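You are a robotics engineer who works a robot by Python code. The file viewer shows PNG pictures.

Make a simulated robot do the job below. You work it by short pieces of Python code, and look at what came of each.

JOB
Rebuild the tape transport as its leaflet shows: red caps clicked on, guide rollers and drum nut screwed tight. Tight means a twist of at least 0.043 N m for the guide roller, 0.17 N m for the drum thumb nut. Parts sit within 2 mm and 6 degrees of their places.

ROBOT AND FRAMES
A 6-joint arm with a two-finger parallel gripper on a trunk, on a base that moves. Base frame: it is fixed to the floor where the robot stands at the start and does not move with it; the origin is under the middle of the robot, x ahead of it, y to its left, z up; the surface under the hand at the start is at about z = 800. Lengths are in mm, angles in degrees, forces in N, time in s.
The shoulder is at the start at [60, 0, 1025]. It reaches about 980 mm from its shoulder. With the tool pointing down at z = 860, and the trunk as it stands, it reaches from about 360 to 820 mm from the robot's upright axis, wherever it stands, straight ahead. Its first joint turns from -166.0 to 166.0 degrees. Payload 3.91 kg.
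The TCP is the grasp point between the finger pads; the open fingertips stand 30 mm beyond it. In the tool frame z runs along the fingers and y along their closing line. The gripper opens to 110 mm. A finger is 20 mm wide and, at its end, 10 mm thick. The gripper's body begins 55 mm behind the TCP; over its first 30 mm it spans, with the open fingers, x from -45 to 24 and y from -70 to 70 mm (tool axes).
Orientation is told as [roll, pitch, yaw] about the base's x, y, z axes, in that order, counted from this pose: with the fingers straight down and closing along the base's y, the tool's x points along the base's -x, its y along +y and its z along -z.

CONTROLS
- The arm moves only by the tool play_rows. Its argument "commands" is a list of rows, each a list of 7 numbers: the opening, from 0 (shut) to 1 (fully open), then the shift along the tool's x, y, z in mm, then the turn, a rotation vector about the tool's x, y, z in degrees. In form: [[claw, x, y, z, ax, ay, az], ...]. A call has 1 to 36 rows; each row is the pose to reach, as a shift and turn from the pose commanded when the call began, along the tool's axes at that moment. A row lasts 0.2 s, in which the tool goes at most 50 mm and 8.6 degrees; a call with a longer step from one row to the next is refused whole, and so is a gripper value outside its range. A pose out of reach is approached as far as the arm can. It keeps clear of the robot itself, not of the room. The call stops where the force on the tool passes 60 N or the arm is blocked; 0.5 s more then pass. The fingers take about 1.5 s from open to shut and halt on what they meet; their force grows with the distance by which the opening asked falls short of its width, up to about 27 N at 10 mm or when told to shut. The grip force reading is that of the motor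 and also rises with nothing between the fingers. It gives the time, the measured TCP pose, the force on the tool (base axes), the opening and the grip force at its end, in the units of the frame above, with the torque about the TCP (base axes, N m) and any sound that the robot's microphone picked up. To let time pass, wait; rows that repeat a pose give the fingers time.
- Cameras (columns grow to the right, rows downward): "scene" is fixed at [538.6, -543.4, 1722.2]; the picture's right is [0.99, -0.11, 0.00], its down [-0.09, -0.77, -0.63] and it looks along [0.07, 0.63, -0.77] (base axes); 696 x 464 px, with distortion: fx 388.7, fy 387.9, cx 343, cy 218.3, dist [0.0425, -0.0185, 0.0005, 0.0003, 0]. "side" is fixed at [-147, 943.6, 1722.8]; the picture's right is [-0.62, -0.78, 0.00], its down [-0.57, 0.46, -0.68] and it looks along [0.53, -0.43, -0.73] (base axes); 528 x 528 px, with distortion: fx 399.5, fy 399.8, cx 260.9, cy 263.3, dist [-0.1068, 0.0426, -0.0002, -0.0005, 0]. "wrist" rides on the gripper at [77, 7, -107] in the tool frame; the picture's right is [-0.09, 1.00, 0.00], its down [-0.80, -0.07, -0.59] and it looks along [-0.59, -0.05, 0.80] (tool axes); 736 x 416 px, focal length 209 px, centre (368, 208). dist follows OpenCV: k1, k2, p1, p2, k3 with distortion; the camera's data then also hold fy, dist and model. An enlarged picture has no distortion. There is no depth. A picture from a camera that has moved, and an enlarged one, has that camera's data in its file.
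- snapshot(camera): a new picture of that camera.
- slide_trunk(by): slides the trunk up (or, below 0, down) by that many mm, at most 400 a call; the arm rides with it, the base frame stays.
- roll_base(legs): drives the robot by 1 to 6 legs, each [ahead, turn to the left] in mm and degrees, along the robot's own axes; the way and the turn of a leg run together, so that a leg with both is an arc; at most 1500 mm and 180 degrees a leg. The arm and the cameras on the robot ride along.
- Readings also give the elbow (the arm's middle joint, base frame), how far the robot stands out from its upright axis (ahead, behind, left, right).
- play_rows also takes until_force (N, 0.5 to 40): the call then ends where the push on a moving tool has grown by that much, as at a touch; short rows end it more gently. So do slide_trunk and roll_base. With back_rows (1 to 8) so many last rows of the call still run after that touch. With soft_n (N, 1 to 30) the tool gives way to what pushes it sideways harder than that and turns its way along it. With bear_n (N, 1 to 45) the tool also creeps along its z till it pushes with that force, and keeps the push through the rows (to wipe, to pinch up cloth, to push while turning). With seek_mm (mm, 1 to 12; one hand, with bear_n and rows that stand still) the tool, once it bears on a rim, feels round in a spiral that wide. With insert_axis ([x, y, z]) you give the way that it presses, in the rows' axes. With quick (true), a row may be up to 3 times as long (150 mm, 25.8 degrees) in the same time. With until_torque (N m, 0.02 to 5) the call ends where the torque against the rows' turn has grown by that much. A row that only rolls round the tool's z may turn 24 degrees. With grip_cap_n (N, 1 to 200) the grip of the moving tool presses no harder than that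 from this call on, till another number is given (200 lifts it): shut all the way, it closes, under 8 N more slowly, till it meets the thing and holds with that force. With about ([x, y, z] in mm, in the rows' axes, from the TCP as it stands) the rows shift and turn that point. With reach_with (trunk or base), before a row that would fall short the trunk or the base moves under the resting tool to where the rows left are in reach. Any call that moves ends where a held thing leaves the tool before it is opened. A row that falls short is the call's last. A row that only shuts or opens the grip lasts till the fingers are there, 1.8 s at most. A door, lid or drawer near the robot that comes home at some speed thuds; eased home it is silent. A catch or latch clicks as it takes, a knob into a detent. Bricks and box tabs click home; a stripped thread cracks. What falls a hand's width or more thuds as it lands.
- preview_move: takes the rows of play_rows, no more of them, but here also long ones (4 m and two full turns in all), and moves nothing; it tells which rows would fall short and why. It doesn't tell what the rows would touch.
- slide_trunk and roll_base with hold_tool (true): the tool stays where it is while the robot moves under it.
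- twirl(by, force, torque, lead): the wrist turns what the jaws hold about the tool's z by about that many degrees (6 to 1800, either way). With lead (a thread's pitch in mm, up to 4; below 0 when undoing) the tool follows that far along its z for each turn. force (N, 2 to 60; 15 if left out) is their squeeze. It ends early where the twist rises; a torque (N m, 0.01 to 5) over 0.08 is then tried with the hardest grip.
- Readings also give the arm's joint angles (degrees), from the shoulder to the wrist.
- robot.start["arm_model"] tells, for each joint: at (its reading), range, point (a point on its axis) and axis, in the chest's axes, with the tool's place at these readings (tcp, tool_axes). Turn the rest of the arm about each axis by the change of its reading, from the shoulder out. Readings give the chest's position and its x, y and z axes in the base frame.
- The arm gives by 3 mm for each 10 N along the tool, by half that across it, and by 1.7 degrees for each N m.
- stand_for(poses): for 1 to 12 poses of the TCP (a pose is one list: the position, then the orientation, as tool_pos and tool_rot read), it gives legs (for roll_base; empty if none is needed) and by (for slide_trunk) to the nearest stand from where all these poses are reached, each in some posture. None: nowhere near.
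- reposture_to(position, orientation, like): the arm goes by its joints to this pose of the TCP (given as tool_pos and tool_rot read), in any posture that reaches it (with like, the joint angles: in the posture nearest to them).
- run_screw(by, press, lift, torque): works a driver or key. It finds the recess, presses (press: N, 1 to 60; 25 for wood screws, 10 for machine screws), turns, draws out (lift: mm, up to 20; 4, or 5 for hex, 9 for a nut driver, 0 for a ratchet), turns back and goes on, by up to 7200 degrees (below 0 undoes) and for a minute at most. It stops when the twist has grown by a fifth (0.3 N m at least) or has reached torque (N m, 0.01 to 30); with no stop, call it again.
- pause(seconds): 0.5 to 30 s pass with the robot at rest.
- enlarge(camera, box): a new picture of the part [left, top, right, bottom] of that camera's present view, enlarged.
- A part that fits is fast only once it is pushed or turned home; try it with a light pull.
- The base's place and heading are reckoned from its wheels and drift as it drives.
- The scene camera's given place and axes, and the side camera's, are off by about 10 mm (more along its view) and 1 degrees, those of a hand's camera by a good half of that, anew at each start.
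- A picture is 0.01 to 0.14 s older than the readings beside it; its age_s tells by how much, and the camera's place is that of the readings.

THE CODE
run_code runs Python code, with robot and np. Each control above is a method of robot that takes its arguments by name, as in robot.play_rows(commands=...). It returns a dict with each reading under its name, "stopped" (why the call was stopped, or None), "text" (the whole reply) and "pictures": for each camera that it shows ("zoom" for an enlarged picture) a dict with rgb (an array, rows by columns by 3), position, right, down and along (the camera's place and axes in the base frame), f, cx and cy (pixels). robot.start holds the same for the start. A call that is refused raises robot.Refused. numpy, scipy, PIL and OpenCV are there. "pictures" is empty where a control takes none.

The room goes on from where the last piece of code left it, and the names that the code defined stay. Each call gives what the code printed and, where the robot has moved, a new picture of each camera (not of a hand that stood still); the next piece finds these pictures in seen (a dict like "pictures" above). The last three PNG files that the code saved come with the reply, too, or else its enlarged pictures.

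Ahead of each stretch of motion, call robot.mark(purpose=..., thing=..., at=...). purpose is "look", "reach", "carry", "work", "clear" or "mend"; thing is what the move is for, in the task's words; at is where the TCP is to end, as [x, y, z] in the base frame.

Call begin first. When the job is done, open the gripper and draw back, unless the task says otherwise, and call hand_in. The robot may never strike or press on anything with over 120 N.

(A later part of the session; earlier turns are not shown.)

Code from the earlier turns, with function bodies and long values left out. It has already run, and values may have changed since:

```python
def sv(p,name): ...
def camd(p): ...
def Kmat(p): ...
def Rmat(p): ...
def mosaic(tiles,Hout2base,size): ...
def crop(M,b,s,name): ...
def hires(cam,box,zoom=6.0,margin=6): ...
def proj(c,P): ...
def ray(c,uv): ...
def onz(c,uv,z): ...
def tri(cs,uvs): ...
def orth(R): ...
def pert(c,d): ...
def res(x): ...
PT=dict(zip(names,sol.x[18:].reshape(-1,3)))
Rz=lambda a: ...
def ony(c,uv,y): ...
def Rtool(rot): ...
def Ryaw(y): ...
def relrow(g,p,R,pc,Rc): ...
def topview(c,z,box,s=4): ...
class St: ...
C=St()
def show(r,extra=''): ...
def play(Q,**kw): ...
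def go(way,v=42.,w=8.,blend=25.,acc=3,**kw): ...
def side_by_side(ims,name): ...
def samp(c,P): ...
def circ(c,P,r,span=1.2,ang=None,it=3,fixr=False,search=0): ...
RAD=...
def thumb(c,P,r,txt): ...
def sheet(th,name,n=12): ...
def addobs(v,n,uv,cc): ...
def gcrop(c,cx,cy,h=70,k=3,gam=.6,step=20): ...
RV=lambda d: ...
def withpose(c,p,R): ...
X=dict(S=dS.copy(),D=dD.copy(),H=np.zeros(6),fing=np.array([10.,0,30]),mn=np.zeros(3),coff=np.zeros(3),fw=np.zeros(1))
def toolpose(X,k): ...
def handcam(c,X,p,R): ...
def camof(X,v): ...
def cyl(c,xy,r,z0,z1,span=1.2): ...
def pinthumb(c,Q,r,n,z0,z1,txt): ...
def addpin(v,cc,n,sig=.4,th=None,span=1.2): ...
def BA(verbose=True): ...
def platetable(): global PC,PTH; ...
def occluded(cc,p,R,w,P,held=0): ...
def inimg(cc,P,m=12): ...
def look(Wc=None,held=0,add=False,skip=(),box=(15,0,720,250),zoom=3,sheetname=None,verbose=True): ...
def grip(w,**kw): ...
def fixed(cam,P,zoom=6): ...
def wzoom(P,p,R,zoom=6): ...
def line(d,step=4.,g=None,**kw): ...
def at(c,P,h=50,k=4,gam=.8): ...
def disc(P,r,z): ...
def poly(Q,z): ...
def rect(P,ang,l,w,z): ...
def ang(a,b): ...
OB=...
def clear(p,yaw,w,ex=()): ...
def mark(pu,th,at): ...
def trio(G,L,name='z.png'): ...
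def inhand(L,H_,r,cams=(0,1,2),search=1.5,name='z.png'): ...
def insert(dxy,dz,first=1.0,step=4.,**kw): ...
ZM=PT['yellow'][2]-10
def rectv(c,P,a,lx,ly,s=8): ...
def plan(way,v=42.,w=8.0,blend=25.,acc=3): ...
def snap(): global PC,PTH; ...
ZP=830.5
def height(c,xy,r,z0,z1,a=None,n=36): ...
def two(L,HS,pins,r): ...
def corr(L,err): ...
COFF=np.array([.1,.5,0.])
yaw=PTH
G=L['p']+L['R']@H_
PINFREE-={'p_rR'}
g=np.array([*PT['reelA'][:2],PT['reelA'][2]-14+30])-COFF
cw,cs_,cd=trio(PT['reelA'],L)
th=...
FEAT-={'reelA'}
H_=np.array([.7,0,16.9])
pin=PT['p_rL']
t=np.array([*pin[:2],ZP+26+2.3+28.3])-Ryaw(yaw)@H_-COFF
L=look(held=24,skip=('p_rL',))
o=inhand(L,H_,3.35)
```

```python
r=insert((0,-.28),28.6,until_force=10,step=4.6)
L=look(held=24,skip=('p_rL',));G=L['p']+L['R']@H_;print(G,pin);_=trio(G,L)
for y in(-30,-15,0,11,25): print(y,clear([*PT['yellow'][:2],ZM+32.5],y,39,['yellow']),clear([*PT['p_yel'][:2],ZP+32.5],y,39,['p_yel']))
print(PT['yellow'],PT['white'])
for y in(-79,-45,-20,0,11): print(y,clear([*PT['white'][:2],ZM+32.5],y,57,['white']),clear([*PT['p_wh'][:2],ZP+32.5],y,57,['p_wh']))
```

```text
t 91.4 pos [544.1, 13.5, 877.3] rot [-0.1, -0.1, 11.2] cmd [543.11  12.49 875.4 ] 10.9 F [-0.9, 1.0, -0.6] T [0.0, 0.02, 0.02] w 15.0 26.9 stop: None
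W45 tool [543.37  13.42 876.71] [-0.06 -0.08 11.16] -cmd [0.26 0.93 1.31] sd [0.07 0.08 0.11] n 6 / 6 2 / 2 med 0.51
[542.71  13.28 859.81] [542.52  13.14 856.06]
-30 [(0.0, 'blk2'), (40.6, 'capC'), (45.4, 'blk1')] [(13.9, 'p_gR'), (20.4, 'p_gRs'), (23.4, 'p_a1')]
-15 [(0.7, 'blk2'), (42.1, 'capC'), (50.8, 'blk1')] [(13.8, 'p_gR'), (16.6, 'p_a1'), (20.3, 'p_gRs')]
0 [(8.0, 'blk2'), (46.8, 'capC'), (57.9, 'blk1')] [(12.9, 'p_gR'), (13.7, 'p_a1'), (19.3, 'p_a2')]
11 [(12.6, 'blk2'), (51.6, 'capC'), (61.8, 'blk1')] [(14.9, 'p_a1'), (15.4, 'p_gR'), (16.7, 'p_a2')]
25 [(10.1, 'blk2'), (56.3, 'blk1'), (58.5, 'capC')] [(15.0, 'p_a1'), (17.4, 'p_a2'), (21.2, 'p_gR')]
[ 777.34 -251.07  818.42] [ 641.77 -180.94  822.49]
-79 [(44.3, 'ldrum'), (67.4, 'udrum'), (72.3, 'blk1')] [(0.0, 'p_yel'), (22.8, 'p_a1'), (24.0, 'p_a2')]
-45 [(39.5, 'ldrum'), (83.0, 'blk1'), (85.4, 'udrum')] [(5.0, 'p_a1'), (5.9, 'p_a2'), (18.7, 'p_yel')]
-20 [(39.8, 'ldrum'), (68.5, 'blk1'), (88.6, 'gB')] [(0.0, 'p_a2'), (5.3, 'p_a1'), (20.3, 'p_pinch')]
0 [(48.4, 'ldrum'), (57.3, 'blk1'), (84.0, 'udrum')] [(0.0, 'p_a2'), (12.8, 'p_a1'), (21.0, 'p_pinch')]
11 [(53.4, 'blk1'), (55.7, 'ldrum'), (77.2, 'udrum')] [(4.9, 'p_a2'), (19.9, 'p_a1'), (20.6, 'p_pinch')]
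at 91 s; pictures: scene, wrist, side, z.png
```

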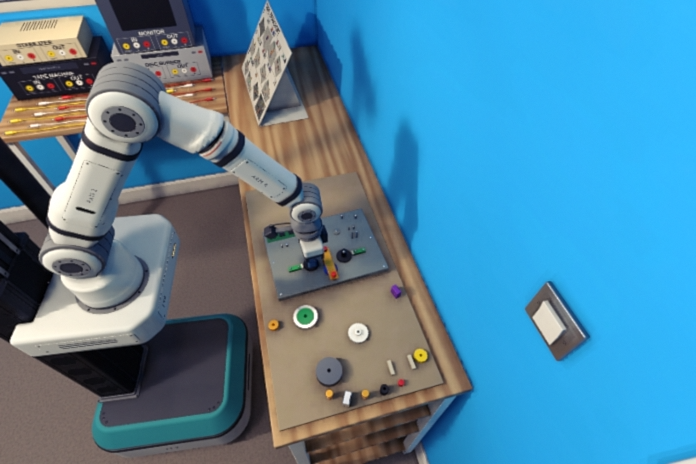

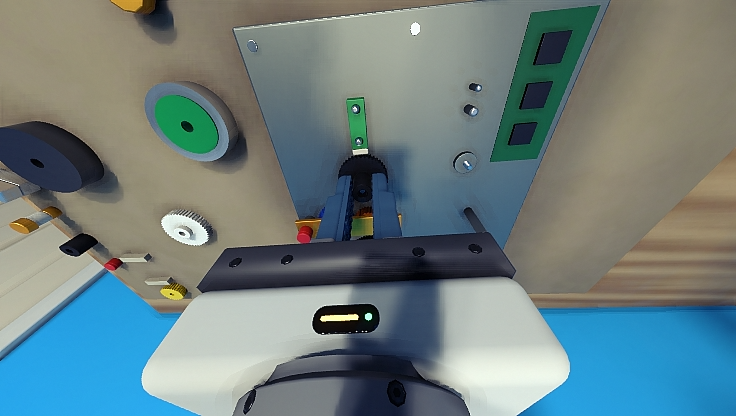

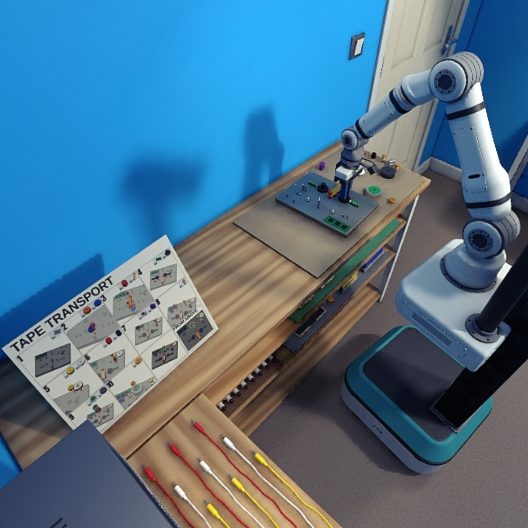

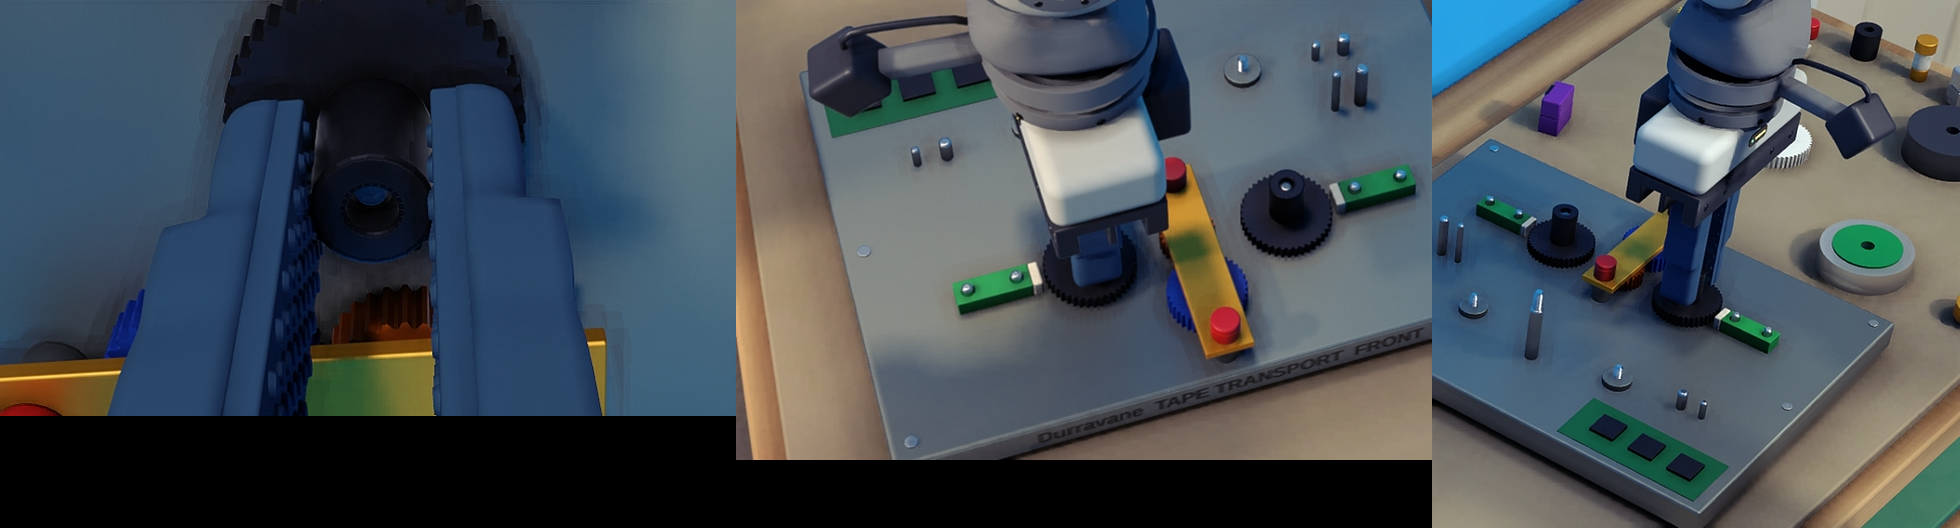

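```python
PINFREE-={'p_rL'};OB['rL']=disc(pin,7.5,ZP+28.4);OB['rLd']=disc(pin,21,ZP+8)
mark('clear','reel table',[C.p[0],C.p[1],915])
r=grip(24)
g=np.array([*PT['yellow'][:2],ZM+32.3])-COFF
mark('reach','yellow gear',g)
r=go([(C.p[0],C.p[1],925,yaw,26),(g[0]-3,g[1]+2,905,yaw,39),(*g,yaw,39)],blend=25)
L=look()
cw,cs_,cd=trio(PT['yellow'],L)
o=circ(cw,PT['yellow'],3.3,search=1.5);print(o,L['R'].T@(o[0]-L['p']),r['joint angles'])
```

```text
t 92.2 pos [542.7, 14.1, 876.4] rot [-0.1, -0.1, 11.2] cmd [543.11  12.49 875.4 ] 10.9 F [0.5, 0.1, -0.2] T [-0.01, 0.01, 0.01] w 23.9 0.0 stop: None
   > mean force: [-0.03, 0.2, -0.06]
 t 95.7 pos [778.4, -249.7, 840.9] rot [0.1, 0.0, 10.7] cmd [ 777.24 -251.57  840.72] 10.9 F [0.3, 0.0, 0.2] T [-0.04, -0.03, 0.0] w 39.4 0.1 stop: None
W46 tool [ 779.06 -250.17  841.02] [ 0.09  0.01 10.63] -cmd [1.82 1.39 0.3 ] sd [0.32 0.09 0.54] n 2 / 2 0 / 0 med 0.07
(array([ 777.31, -251.05,  818.42]), np.float64(3.3526766372245542), np.float64(0.014388595204400174), np.float64(1.0)) [ 1.88 -0.58 22.6 ] [19.2, 73.1, 0.0, 31.9, 0.1, 75.1, -29.9]
at 96 s; pictures: scene, wrist, side, z.png
```

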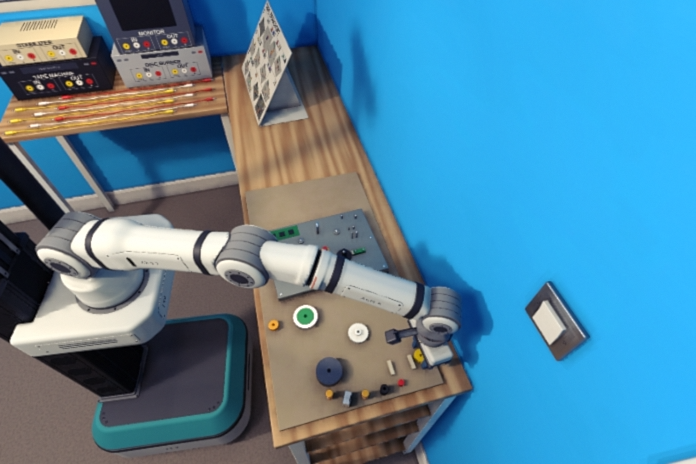

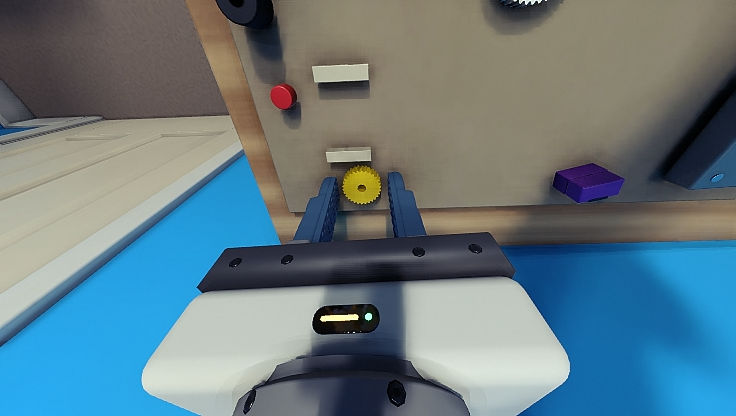

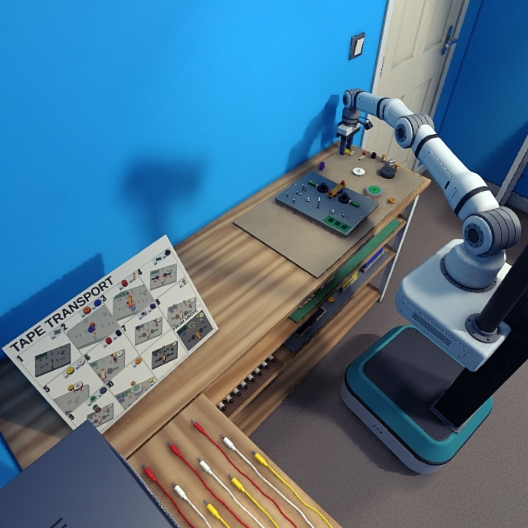

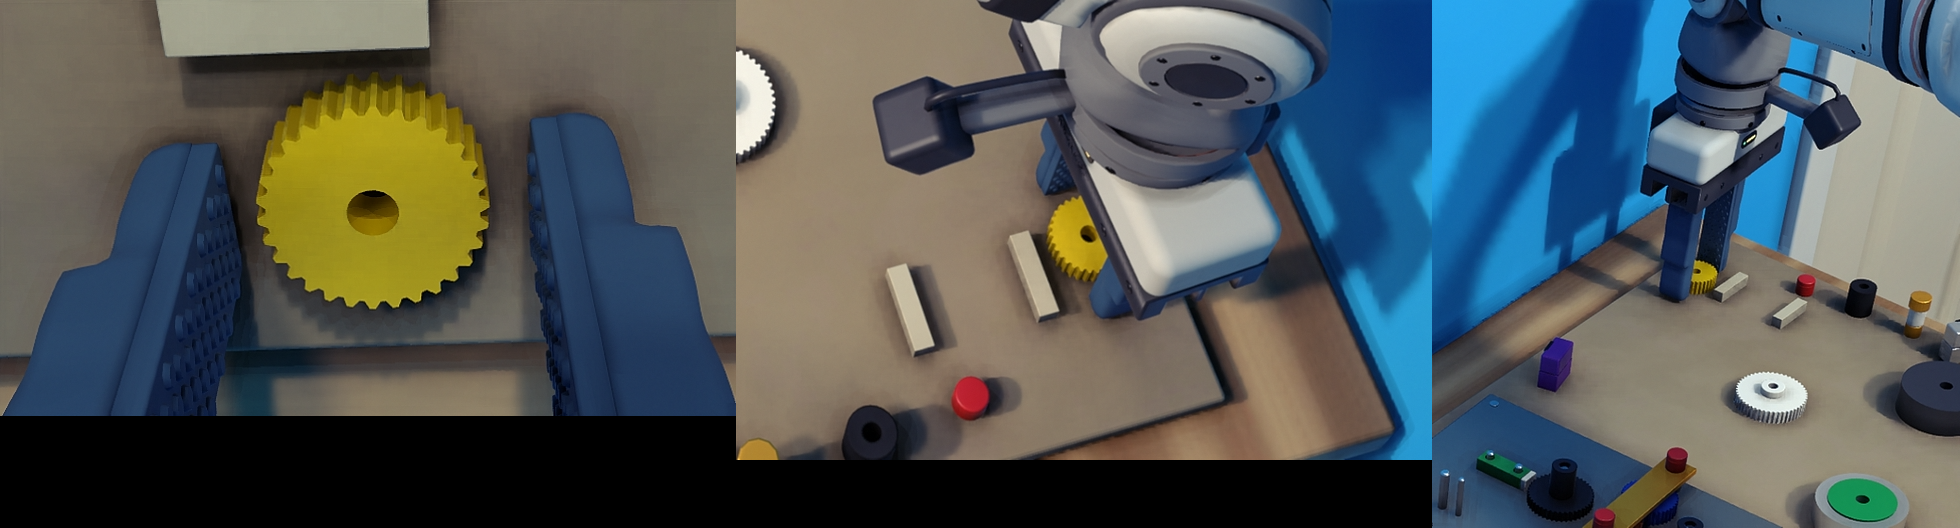

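```python
FEAT-={'yellow'};OB.pop('yellow');H_=np.array([1.8,0,22.6])
r=grip(18.5)
pin=PT['p_yel'];mark('carry','yellow gear',[pin[0],pin[1],863])
t=np.array([*pin[:2],ZP+15+2.3+10])-Ryaw(yaw)@H_-COFF
r=go([(C.p[0]-2,C.p[1]+1,915,yaw,C.g),(t[0],t[1],922,yaw,C.g),(*t,yaw,C.g)],blend=25)
L=look(held=17,skip=('p_yel',),sheetname='th.png')
o=inhand(L,H_,3.3);print('pin',pin,corr(L,o[0]-pin))
```

```text
t 96.5 pos [778.6, -249.7, 840.5] rot [0.1, 0.0, 10.7] cmd [ 777.24 -251.57  840.72] 10.9 F [0.8, 0.4, 0.6] T [0.0, -0.02, -0.01] w 28.8 26.9 stop: None
   > mean force: [0.15, 0.04, 0.15]
 t 100.3 pos [645.0, 165.9, 880.5] rot [0.1, 0.0, 10.7] cmd [645.26 165.03 880.4 ] 10.9 F [0.1, -0.5, 0.9] T [-0.01, -0.01, 0.0] w 28.8 27.6 stop: None
W47 tool [644.19 165.58 881.11] [ 0.01  0.02 10.65] -cmd [-1.08  0.56  0.71] sd [0.09 0.11 0.31] n 3 / 3 4 / 4 med 0.43
wrist [642.52 165.34 858.51] r 3.38 q 1.00 tool [ 1.68  0.06 22.6 ]
scene [642.11 166.07 858.51] r 3.10 q 0.60 tool [ 1.94  0.86 22.6 ]
side [643.07 164.42 858.51] r 3.10 q 0.79 tool [ 1.3  -0.94 22.6 ]
pin [643.6  165.18 845.04] [ 0.55 -0.06]
at 100 s; pictures: scene, wrist, side, th.png, z.png
```

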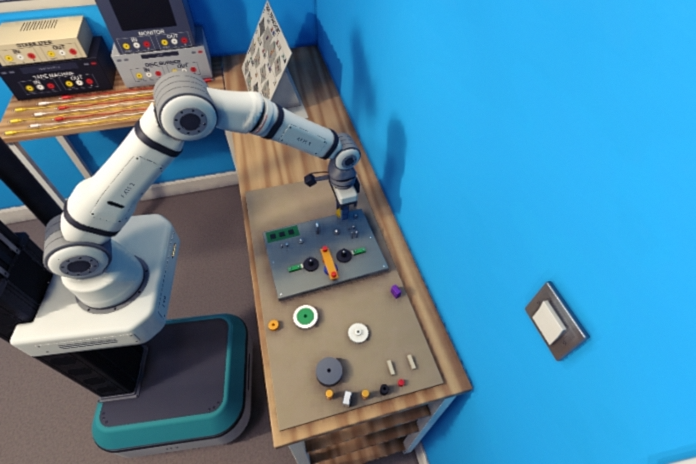

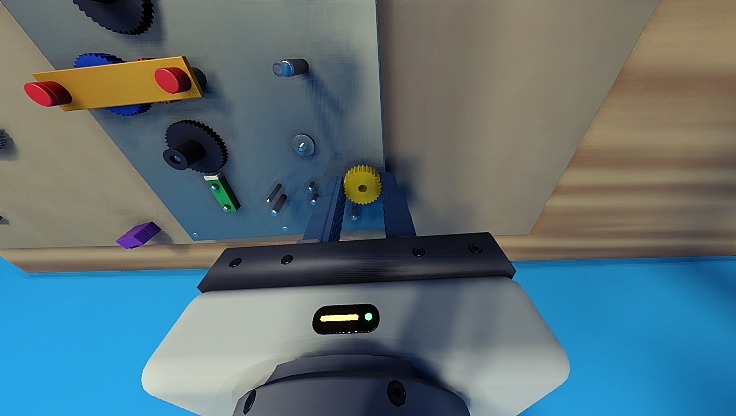

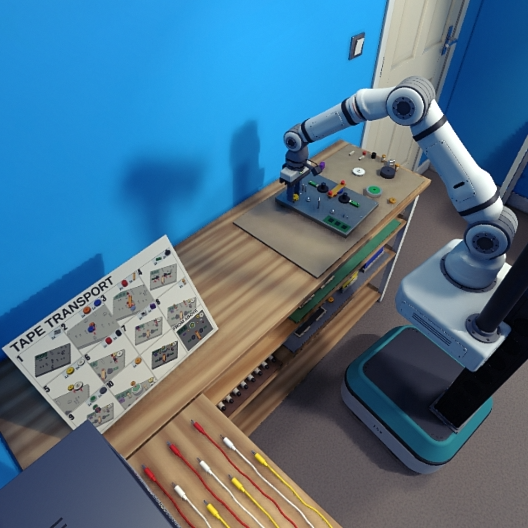

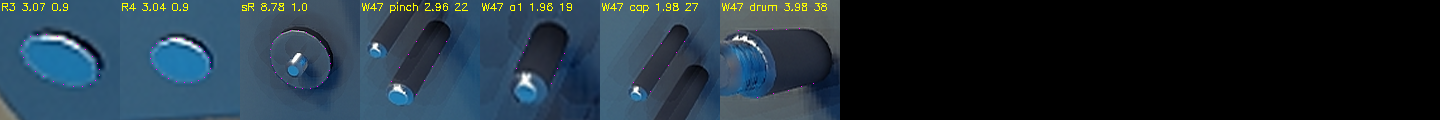

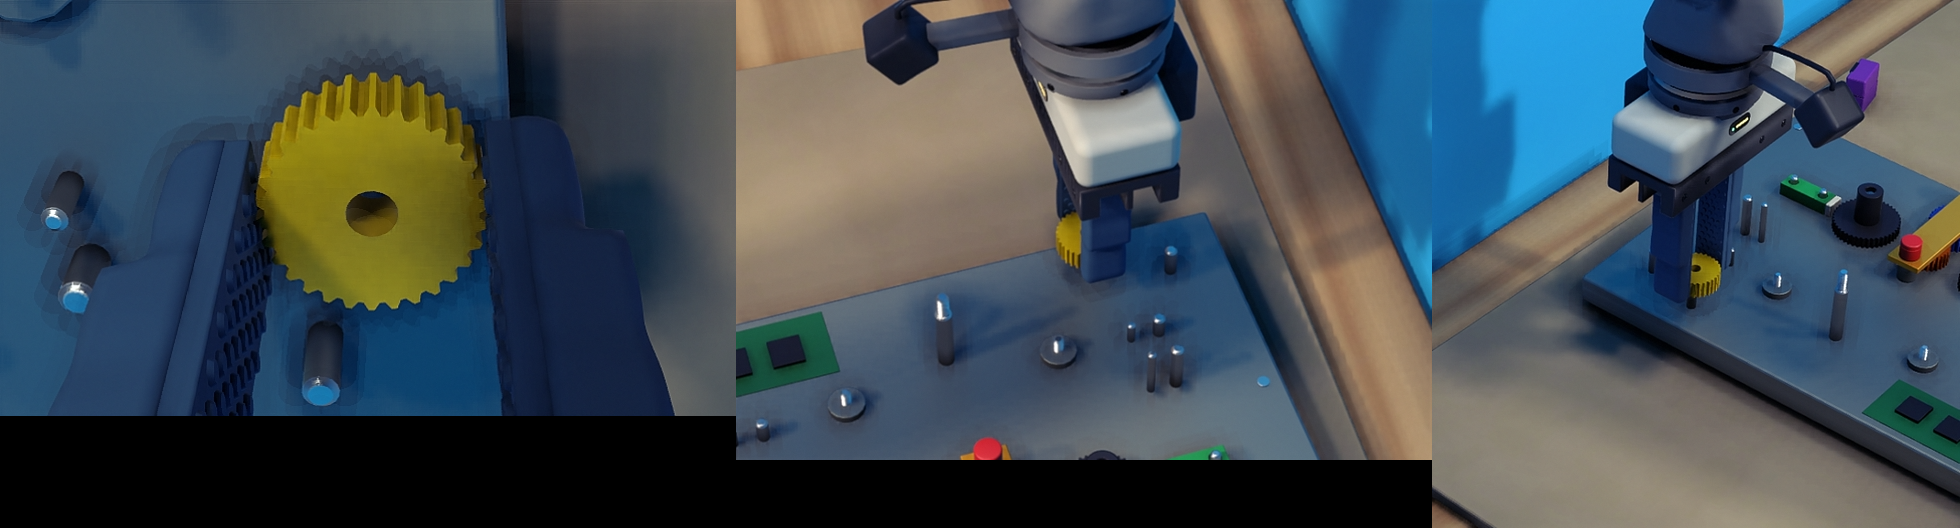

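```python
r=insert((.75,-.05),18.6,until_force=10,step=4.6)
L=look(held=17,skip=('p_yel',));G=L['p']+L['R']@H_;print(G,pin);_=trio(G,L)
```

```text
t 101.8 pos [645.7, 165.9, 863.5] rot [0.1, 0.0, 10.7] cmd [646.01 164.98 861.8 ] 10.9 F [0.0, 0.4, -0.3] T [0.03, 0.01, -0.02] w 28.8 27.5 stop: None
W48 tool [645.92 165.38 862.54] [ 0.11  0.07 10.76] -cmd [-0.09  0.41  0.74] sd [0.08 0.1  0.27] n 1 / 1 5 / 5 med 0.47
[644.12 165.08 839.94] [643.6  165.18 845.04]
at 102 s; pictures: scene, wrist, side, z.png
```

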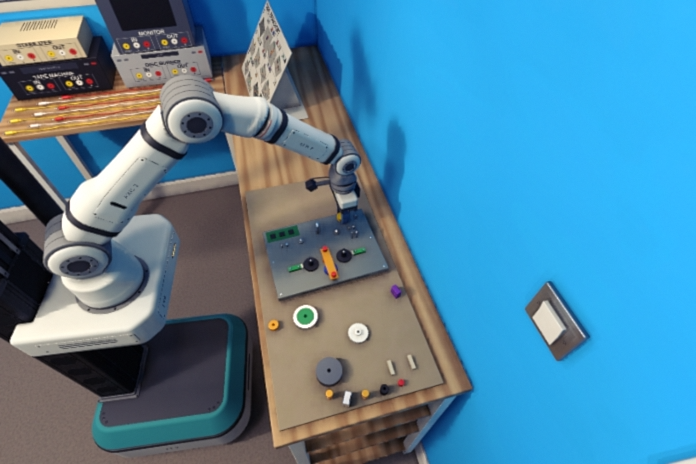

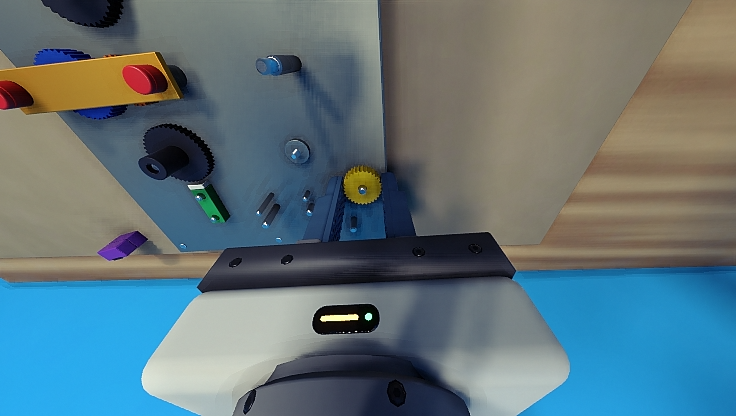

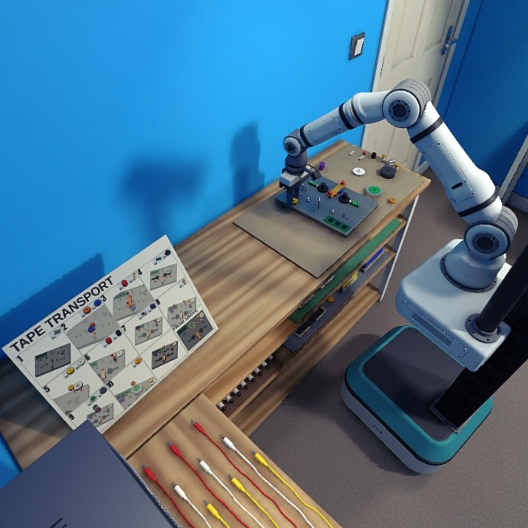

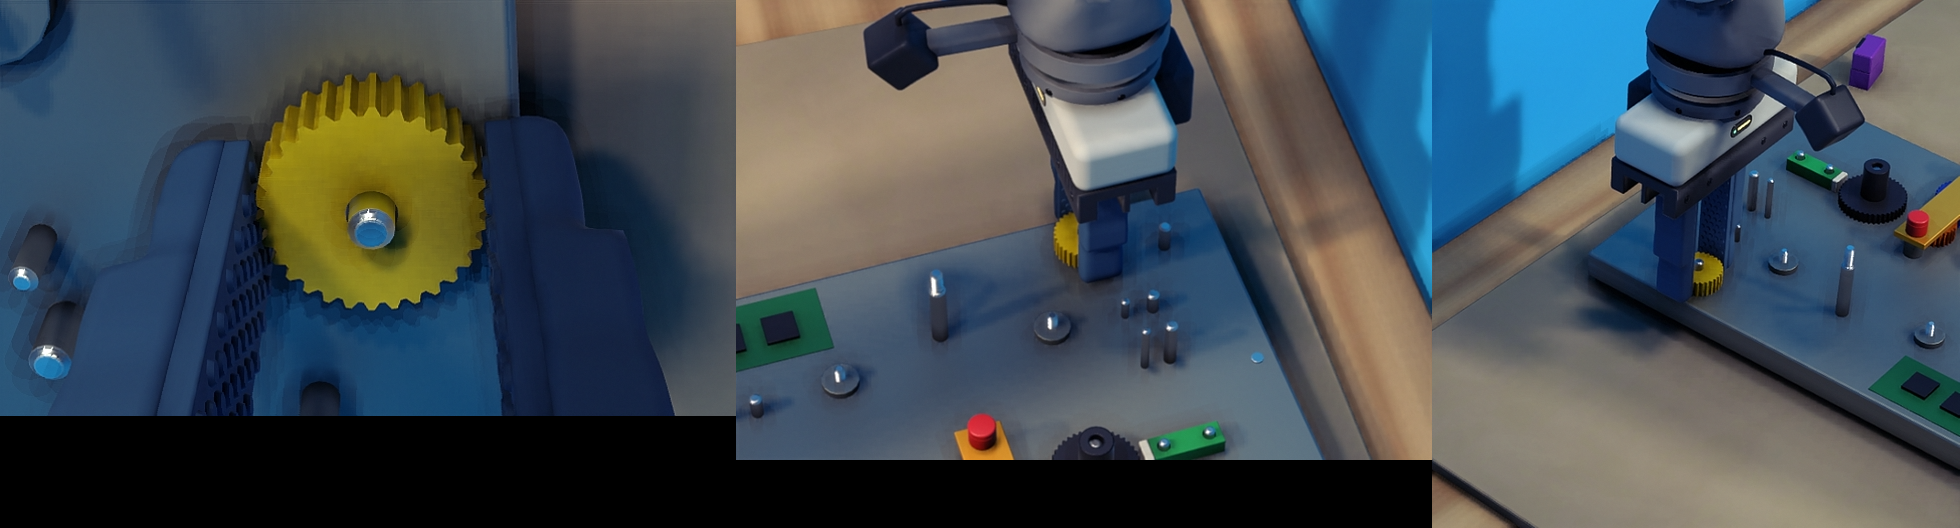

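```python
PINFREE-={'p_yel'};OB['yellow']=disc(pin,15,ZP+10)
for y in(15,18,21,25,30): print(y,clear([*PT['p_wh'][:2],ZP+32.5],y,55,['p_wh']))
mark('clear','yellow gear',[C.p[0],C.p[1],915])
r=grip(37)
yaw=21.
g=np.array([*PT['white'][:2],ZM+32.0])-COFF
mark('reach','white gear',g)
r=go([(C.p[0],C.p[1],925,C.yaw,39),(g[0],g[1],912,yaw,57),(*g,yaw,57)],blend=25)
L=look()
cw,cs_,cd=trio(PT['white'],L)
o=circ(cw,PT['white'],3.3,search=1.5);print(o,L['R'].T@(o[0]-L['p']))
```

```text
15 [(7.2, 'p_a2'), (15.0, 'yellow'), (22.3, 'p_a1')]
18 [(9.0, 'p_a2'), (13.5, 'yellow'), (23.4, 'p_pinch')]
21 [(10.6, 'p_a2'), (12.0, 'yellow'), (23.7, 'p_yel')]
25 [(9.9, 'yellow'), (12.8, 'p_a2'), (21.6, 'p_yel')]
30 [(7.4, 'yellow'), (15.2, 'p_a2'), (19.1, 'p_yel')]
 t 102.6 pos [648.1, 165.4, 862.5] rot [0.1, 0.0, 10.7] cmd [646.01 164.98 861.8 ] 10.9 F [-0.5, -1.2, 0.0] T [0.02, -0.01, -0.03] w 36.9 0.0 stop: None
   > mean force: [-0.17, 0.02, -0.22]
 t 106.2 pos [643.0, -180.5, 842.4] rot [0.0, 0.0, 21.0] cmd [ 641.67 -181.44  840.42] 21.0 F [0.6, 0.5, -0.2] T [0.03, -0.03, -0.02] w 57.0 0.1 stop: None
W49 tool [ 642.46 -180.88  842.12] [-0.    0.11 20.99] -cmd [0.79 0.56 1.71] sd [0.08 0.08 0.14] n 4 / 4 0 / 0 med 0.37
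(array([ 641.8 , -181.02,  822.49]), np.float64(3.3674100377001284), np.float64(0.017215445554598315), np.float64(1.0)) [ 0.62  0.11 19.64]
at 106 s; pictures: scene, wrist, side, z.png
```

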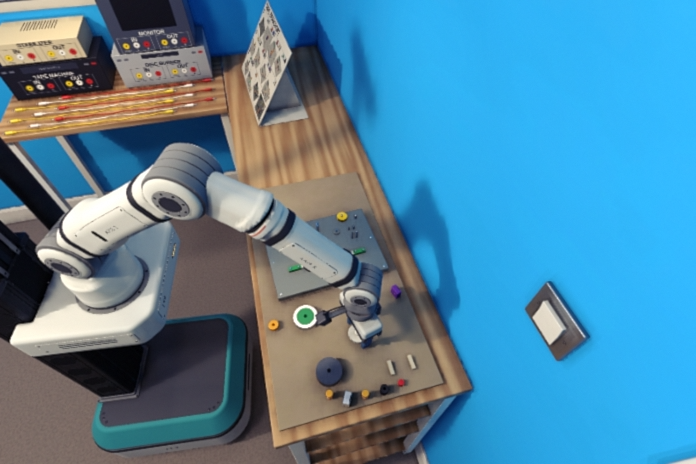

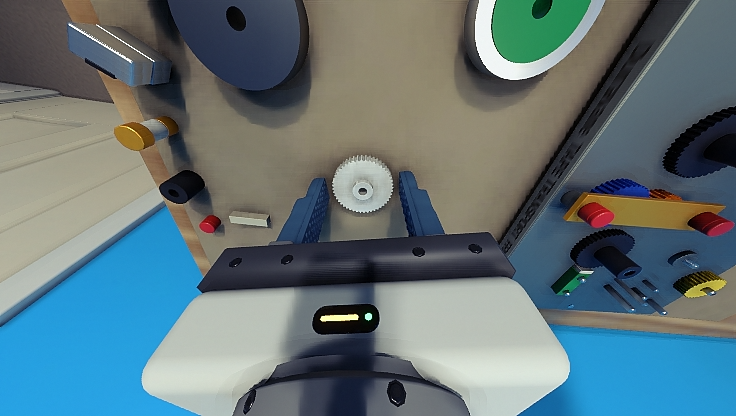

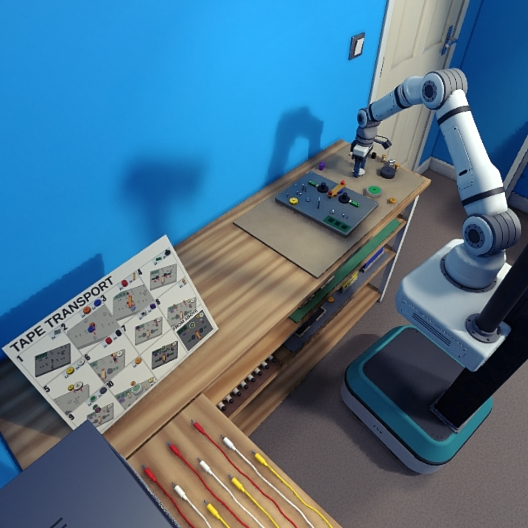

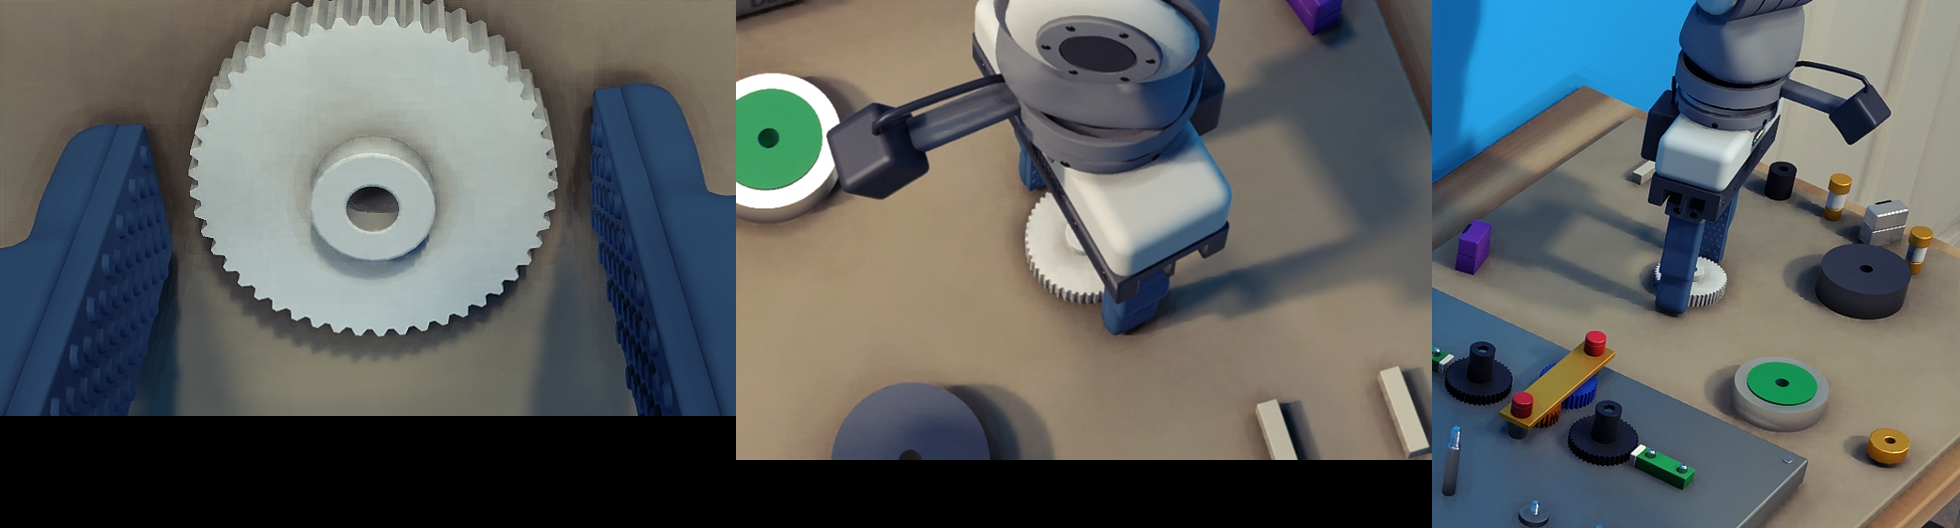

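```python
COFF=np.array([.1,.5,.7])
r=grip(36.5)
FEAT-={'white'};OB.pop('white')
L=look(held=26);cw=wzoom(PT['white'],L['p'],L['R']);o=circ(cw,PT['white'],3.3,search=1.5);H_=L['R'].T@(o[0]-L['p']);print(H_)
pin=PT['p_wh'];mark('carry','white gear',[pin[0],pin[1],864])
t=np.array([*pin[:2],ZP+15+2.3+14])-Ryaw(yaw)@H_-COFF
r=go([(C.p[0],C.p[1],922,yaw,C.g),(t[0],t[1],925,yaw,C.g),(*t,yaw,C.g)],blend=22)
L=look(held=26,skip=('p_wh',),sheetname='th.png')
o=inhand(L,H_,3.3);print('pin',pin,corr(L,o[0]-pin))
```

```text
t 107.0 pos [643.2, -180.4, 842.2] rot [0.0, 0.0, 21.0] cmd [ 641.67 -181.44  840.42] 21.0 F [-0.2, -0.2, -0.4] T [0.01, 0.02, -0.01] w 46.3 26.0 stop: None
   > mean force: [0.31, -0.15, -0.15]
W50 tool [ 642.75 -181.04  841.52] [ 0.    0.07 20.98] -cmd [1.08 0.4  1.1 ] sd [0.1  0.11 0.31] n 3 / 3 0 / 0 med 0.13
[ 0.91  0.1  19.03]
 t 110.5 pos [684.2, 161.9, 880.5] rot [0.0, 0.0, 21.0] cmd [684.   160.35 880.13] 21.0 F [0.3, -0.3, 0.4] T [0.0, 0.0, 0.02] w 46.3 26.1 stop: None
W51 tool [683.98 161.5  880.74] [-0.01  0.1  21.02] -cmd [-0.02  1.15  0.61] sd [0.12 0.09 0.35] n 3 / 3 4 / 4 med 0.29
wrist [683.08 161.23 861.72] r 3.35 q 1.00 tool [ 0.9   0.07 19.03]
scene [683.16 160.81 861.72] r 3.11 q 1.00 tool [ 0.98 -0.35 19.03]
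side [682.86 161.27 861.72] r 2.93 q 0.83 tool [ 1.1   0.18 19.03]
pin [683.21 160.61 845.46] [ 0.07 -0.25]
at 111 s; pictures: scene, wrist, side, th.png, z.png
```

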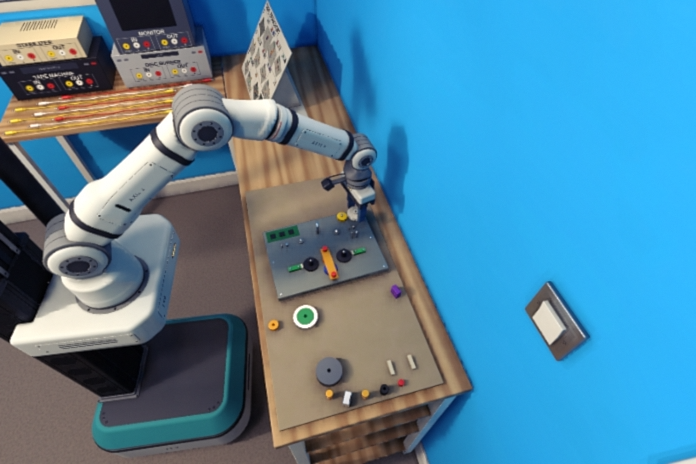

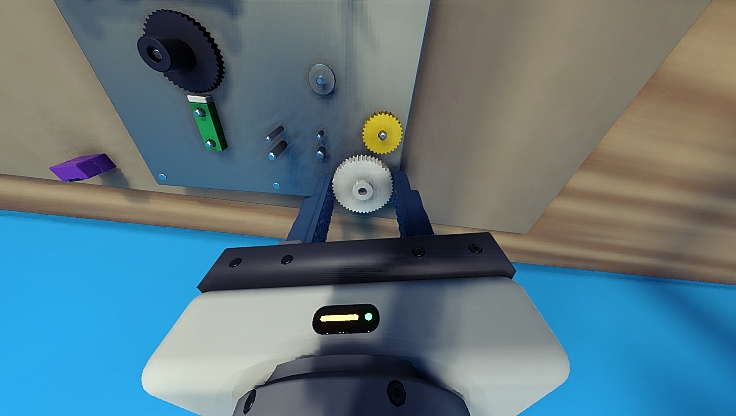

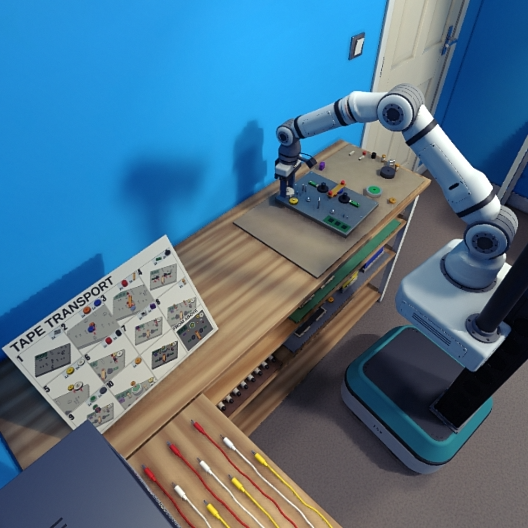

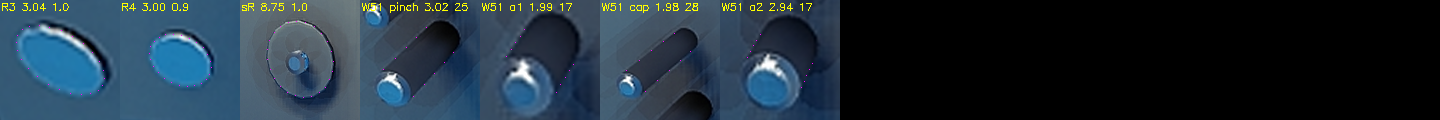

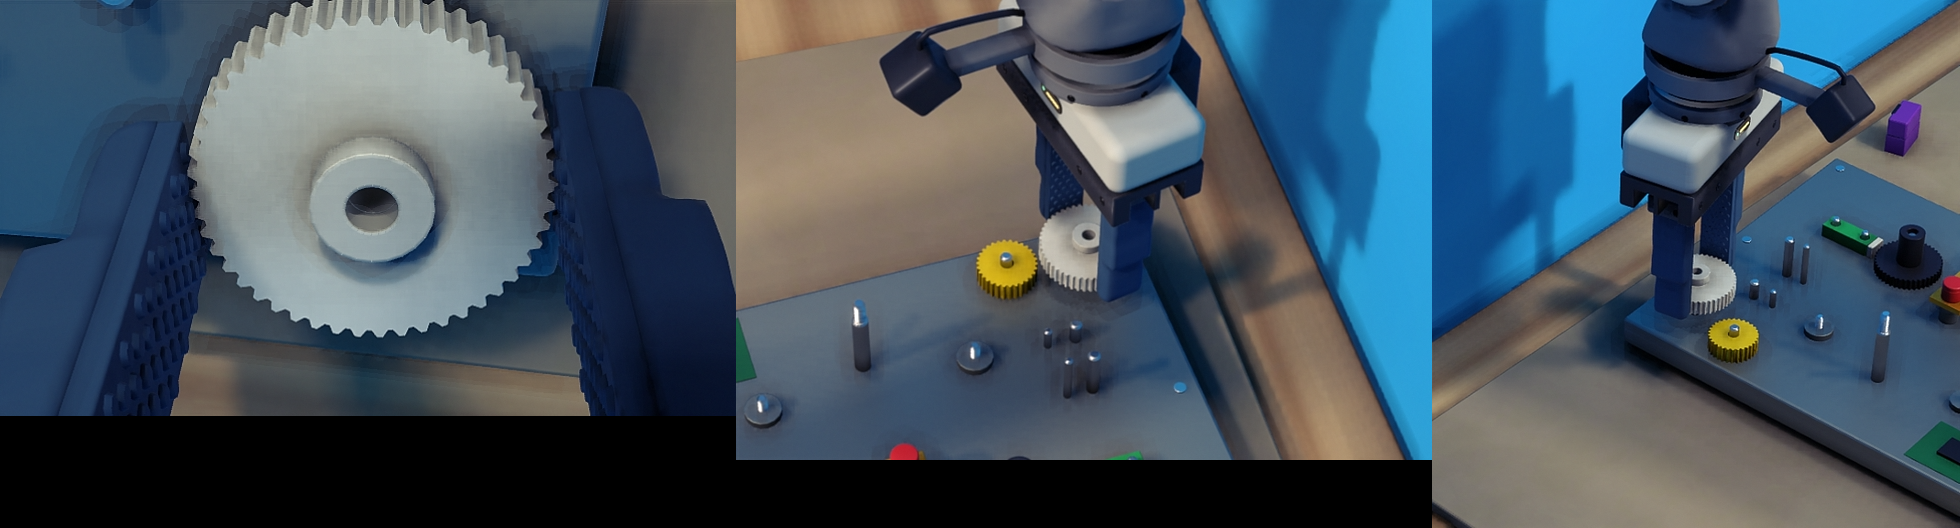

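```python
r=insert((.1,-.2),17.8,until_force=10,step=4.6)
L=look(held=26,skip=('p_wh',));G=L['p']+L['R']@H_;print(G,pin);_=trio(G,L)
print(PT['pinch'],circ(camof(X,'S0'),PT['pinch'],9)[:2])
for y in(-20,0,11,21,30): print(y,clear([*PT['pinch'][:2],ZM+37],y,28,['pinch']),clear([*PT['p_pinch'][:2],ZP+37],y,26,['p_pinch']))
```

```text
t 111.8 pos [684.6, 160.5, 863.9] rot [0.0, 0.1, 21.1] cmd [684.1  160.15 862.33] 21.0 F [0.1, -0.7, 0.3] T [-0.04, 0.02, 0.01] w 46.3 25.5 stop: None
W52 tool [684.06 161.24 864.11] [-0.02  0.14 21.03] -cmd [-0.04  1.1   1.78] sd [0.1  0.07 0.35] n 3 / 3 4 / 4 med 0.32
[683.13 160.98 845.08] [683.21 160.61 845.46]
[ 678.97 -315.72  828.61] (array([ 679.1 , -315.72,  828.61]), np.float64(9.361514867600501))
-20 [(11.7, 'blk1'), (18.0, 'capC'), (20.7, 'gB')] [(3.1, 'p_a2'), (4.8, 'p_cap'), (14.2, 'p_a1')]
0 [(14.0, 'blk1'), (24.4, 'capC'), (26.4, 'gB')] [(4.6, 'p_a2'), (7.0, 'p_a1'), (9.0, 'p_cap')]
11 [(18.1, 'blk1'), (27.4, 'capC'), (28.2, 'gB')] [(4.7, 'p_a2'), (5.9, 'p_a1'), (11.1, 'p_cap')]
21 [(22.1, 'blk1'), (25.4, 'gB'), (27.3, 'capC')] [(3.8, 'p_a2'), (7.3, 'p_a1'), (9.0, 'p_cap')]
30 [(23.1, 'gB'), (24.8, 'blk1'), (24.8, 'capC')] [(2.7, 'p_a2'), (7.0, 'p_cap'), (7.9, 'p_a1')]
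at 112 s; pictures: scene, wrist, side, z.png
```

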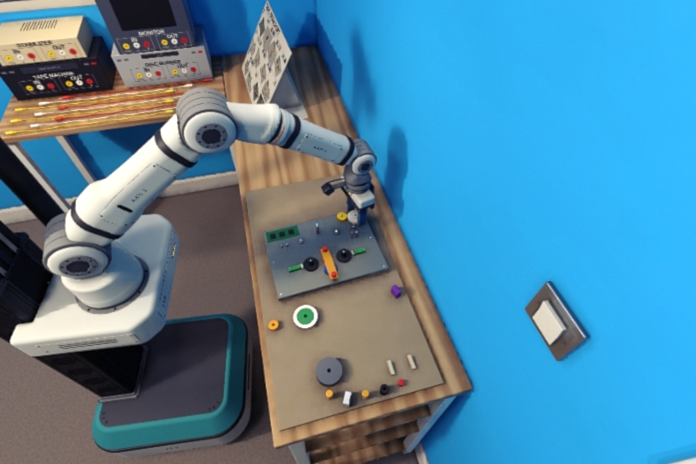

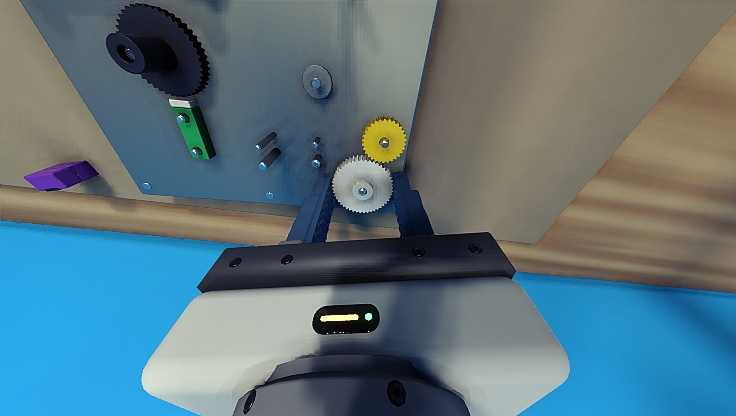

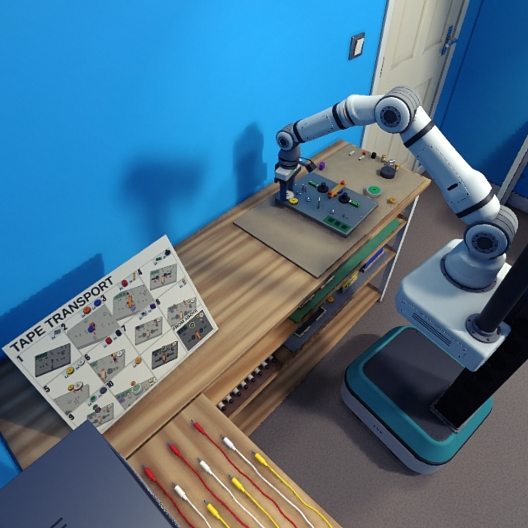

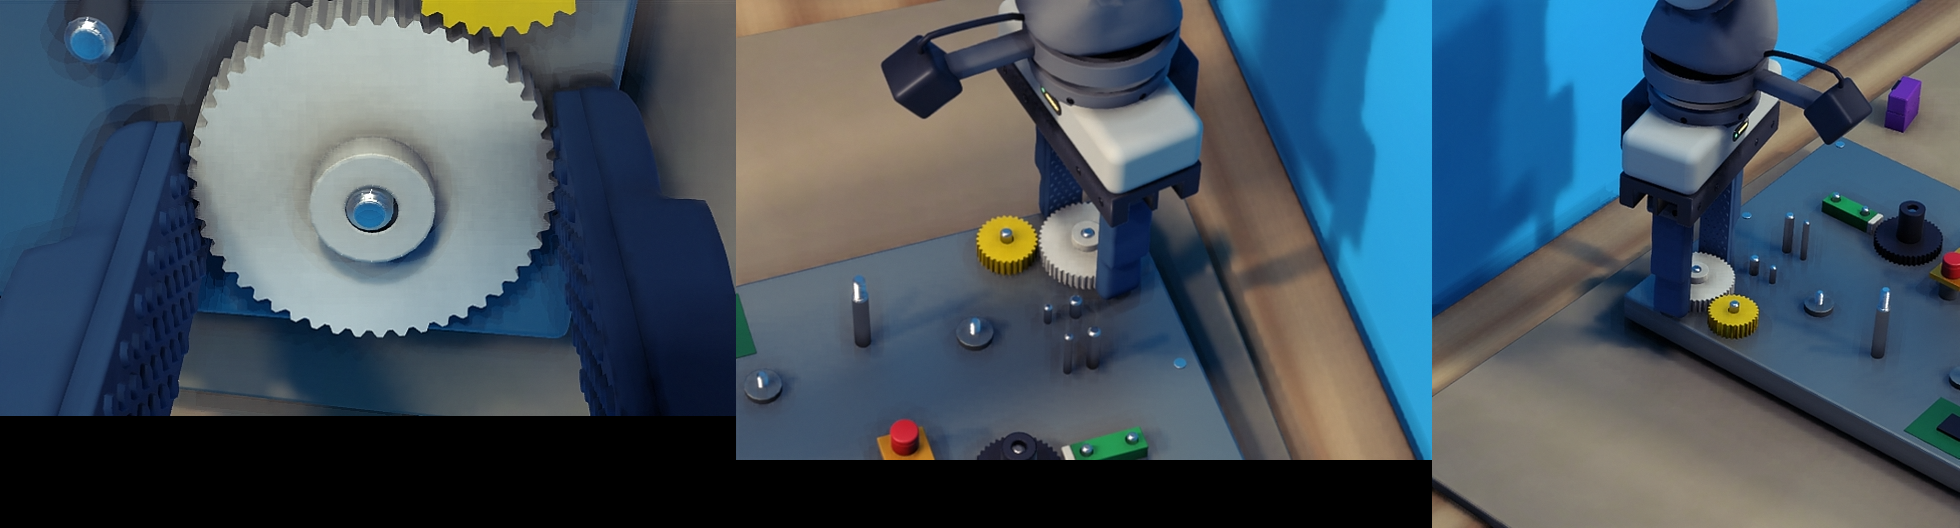

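```python
PINFREE-={'p_wh'};OB['white']=disc(pin,24,ZP+10);OB['whiteh']=disc(pin,8,ZP+15)
mark('clear','white gear',[C.p[0],C.p[1],915])
r=grip(55)
yaw=PTH
g=np.array([*PT['pinch'][:2],ZM+39.5])-COFF
mark('reach','pinch roller',g)
r=go([(C.p[0],C.p[1],928,C.yaw,55),(g[0],g[1],915,yaw,29),(*g,yaw,29)],blend=22)
L=look()
cw,cs_,cd=trio(PT['pinch'],L)
o=circ(cw,PT['pinch'],3.3,search=1.5);print(o,L['R'].T@(o[0]-L['p']))
```

```text
t 112.6 pos [684.9, 161.3, 861.8] rot [0.0, 0.2, 21.0] cmd [684.1  160.15 862.33] 21.0 F [0.1, -0.5, -0.7] T [-0.02, 0.02, 0.0] w 54.5 0.2 stop: None
   > mean force: [0.11, 0.06, 0.47]
 t 117.0 pos [680.4, -315.4, 848.3] rot [0.1, 0.1, 10.9] cmd [ 678.87 -316.22  847.22] 10.9 F [0.1, 0.6, 0.4] T [-0.02, 0.0, 0.03] w 29.3 0.1 stop: None
W53 tool [ 680.11 -315.37  847.41] [ 0.12  0.08 10.89] -cmd [1.24 0.85 0.19] sd [0.44 0.16 0.69] n 1 / 1 0 / 0 med 0.06
(array([ 678.88, -315.73,  828.61]), np.float64(3.65352720388487), np.float64(0.05711715723272571), np.float64(0.8055555555555556)) [ 1.25 -0.16 18.8 ]
at 117 s; pictures: scene, wrist, side, z.png
```

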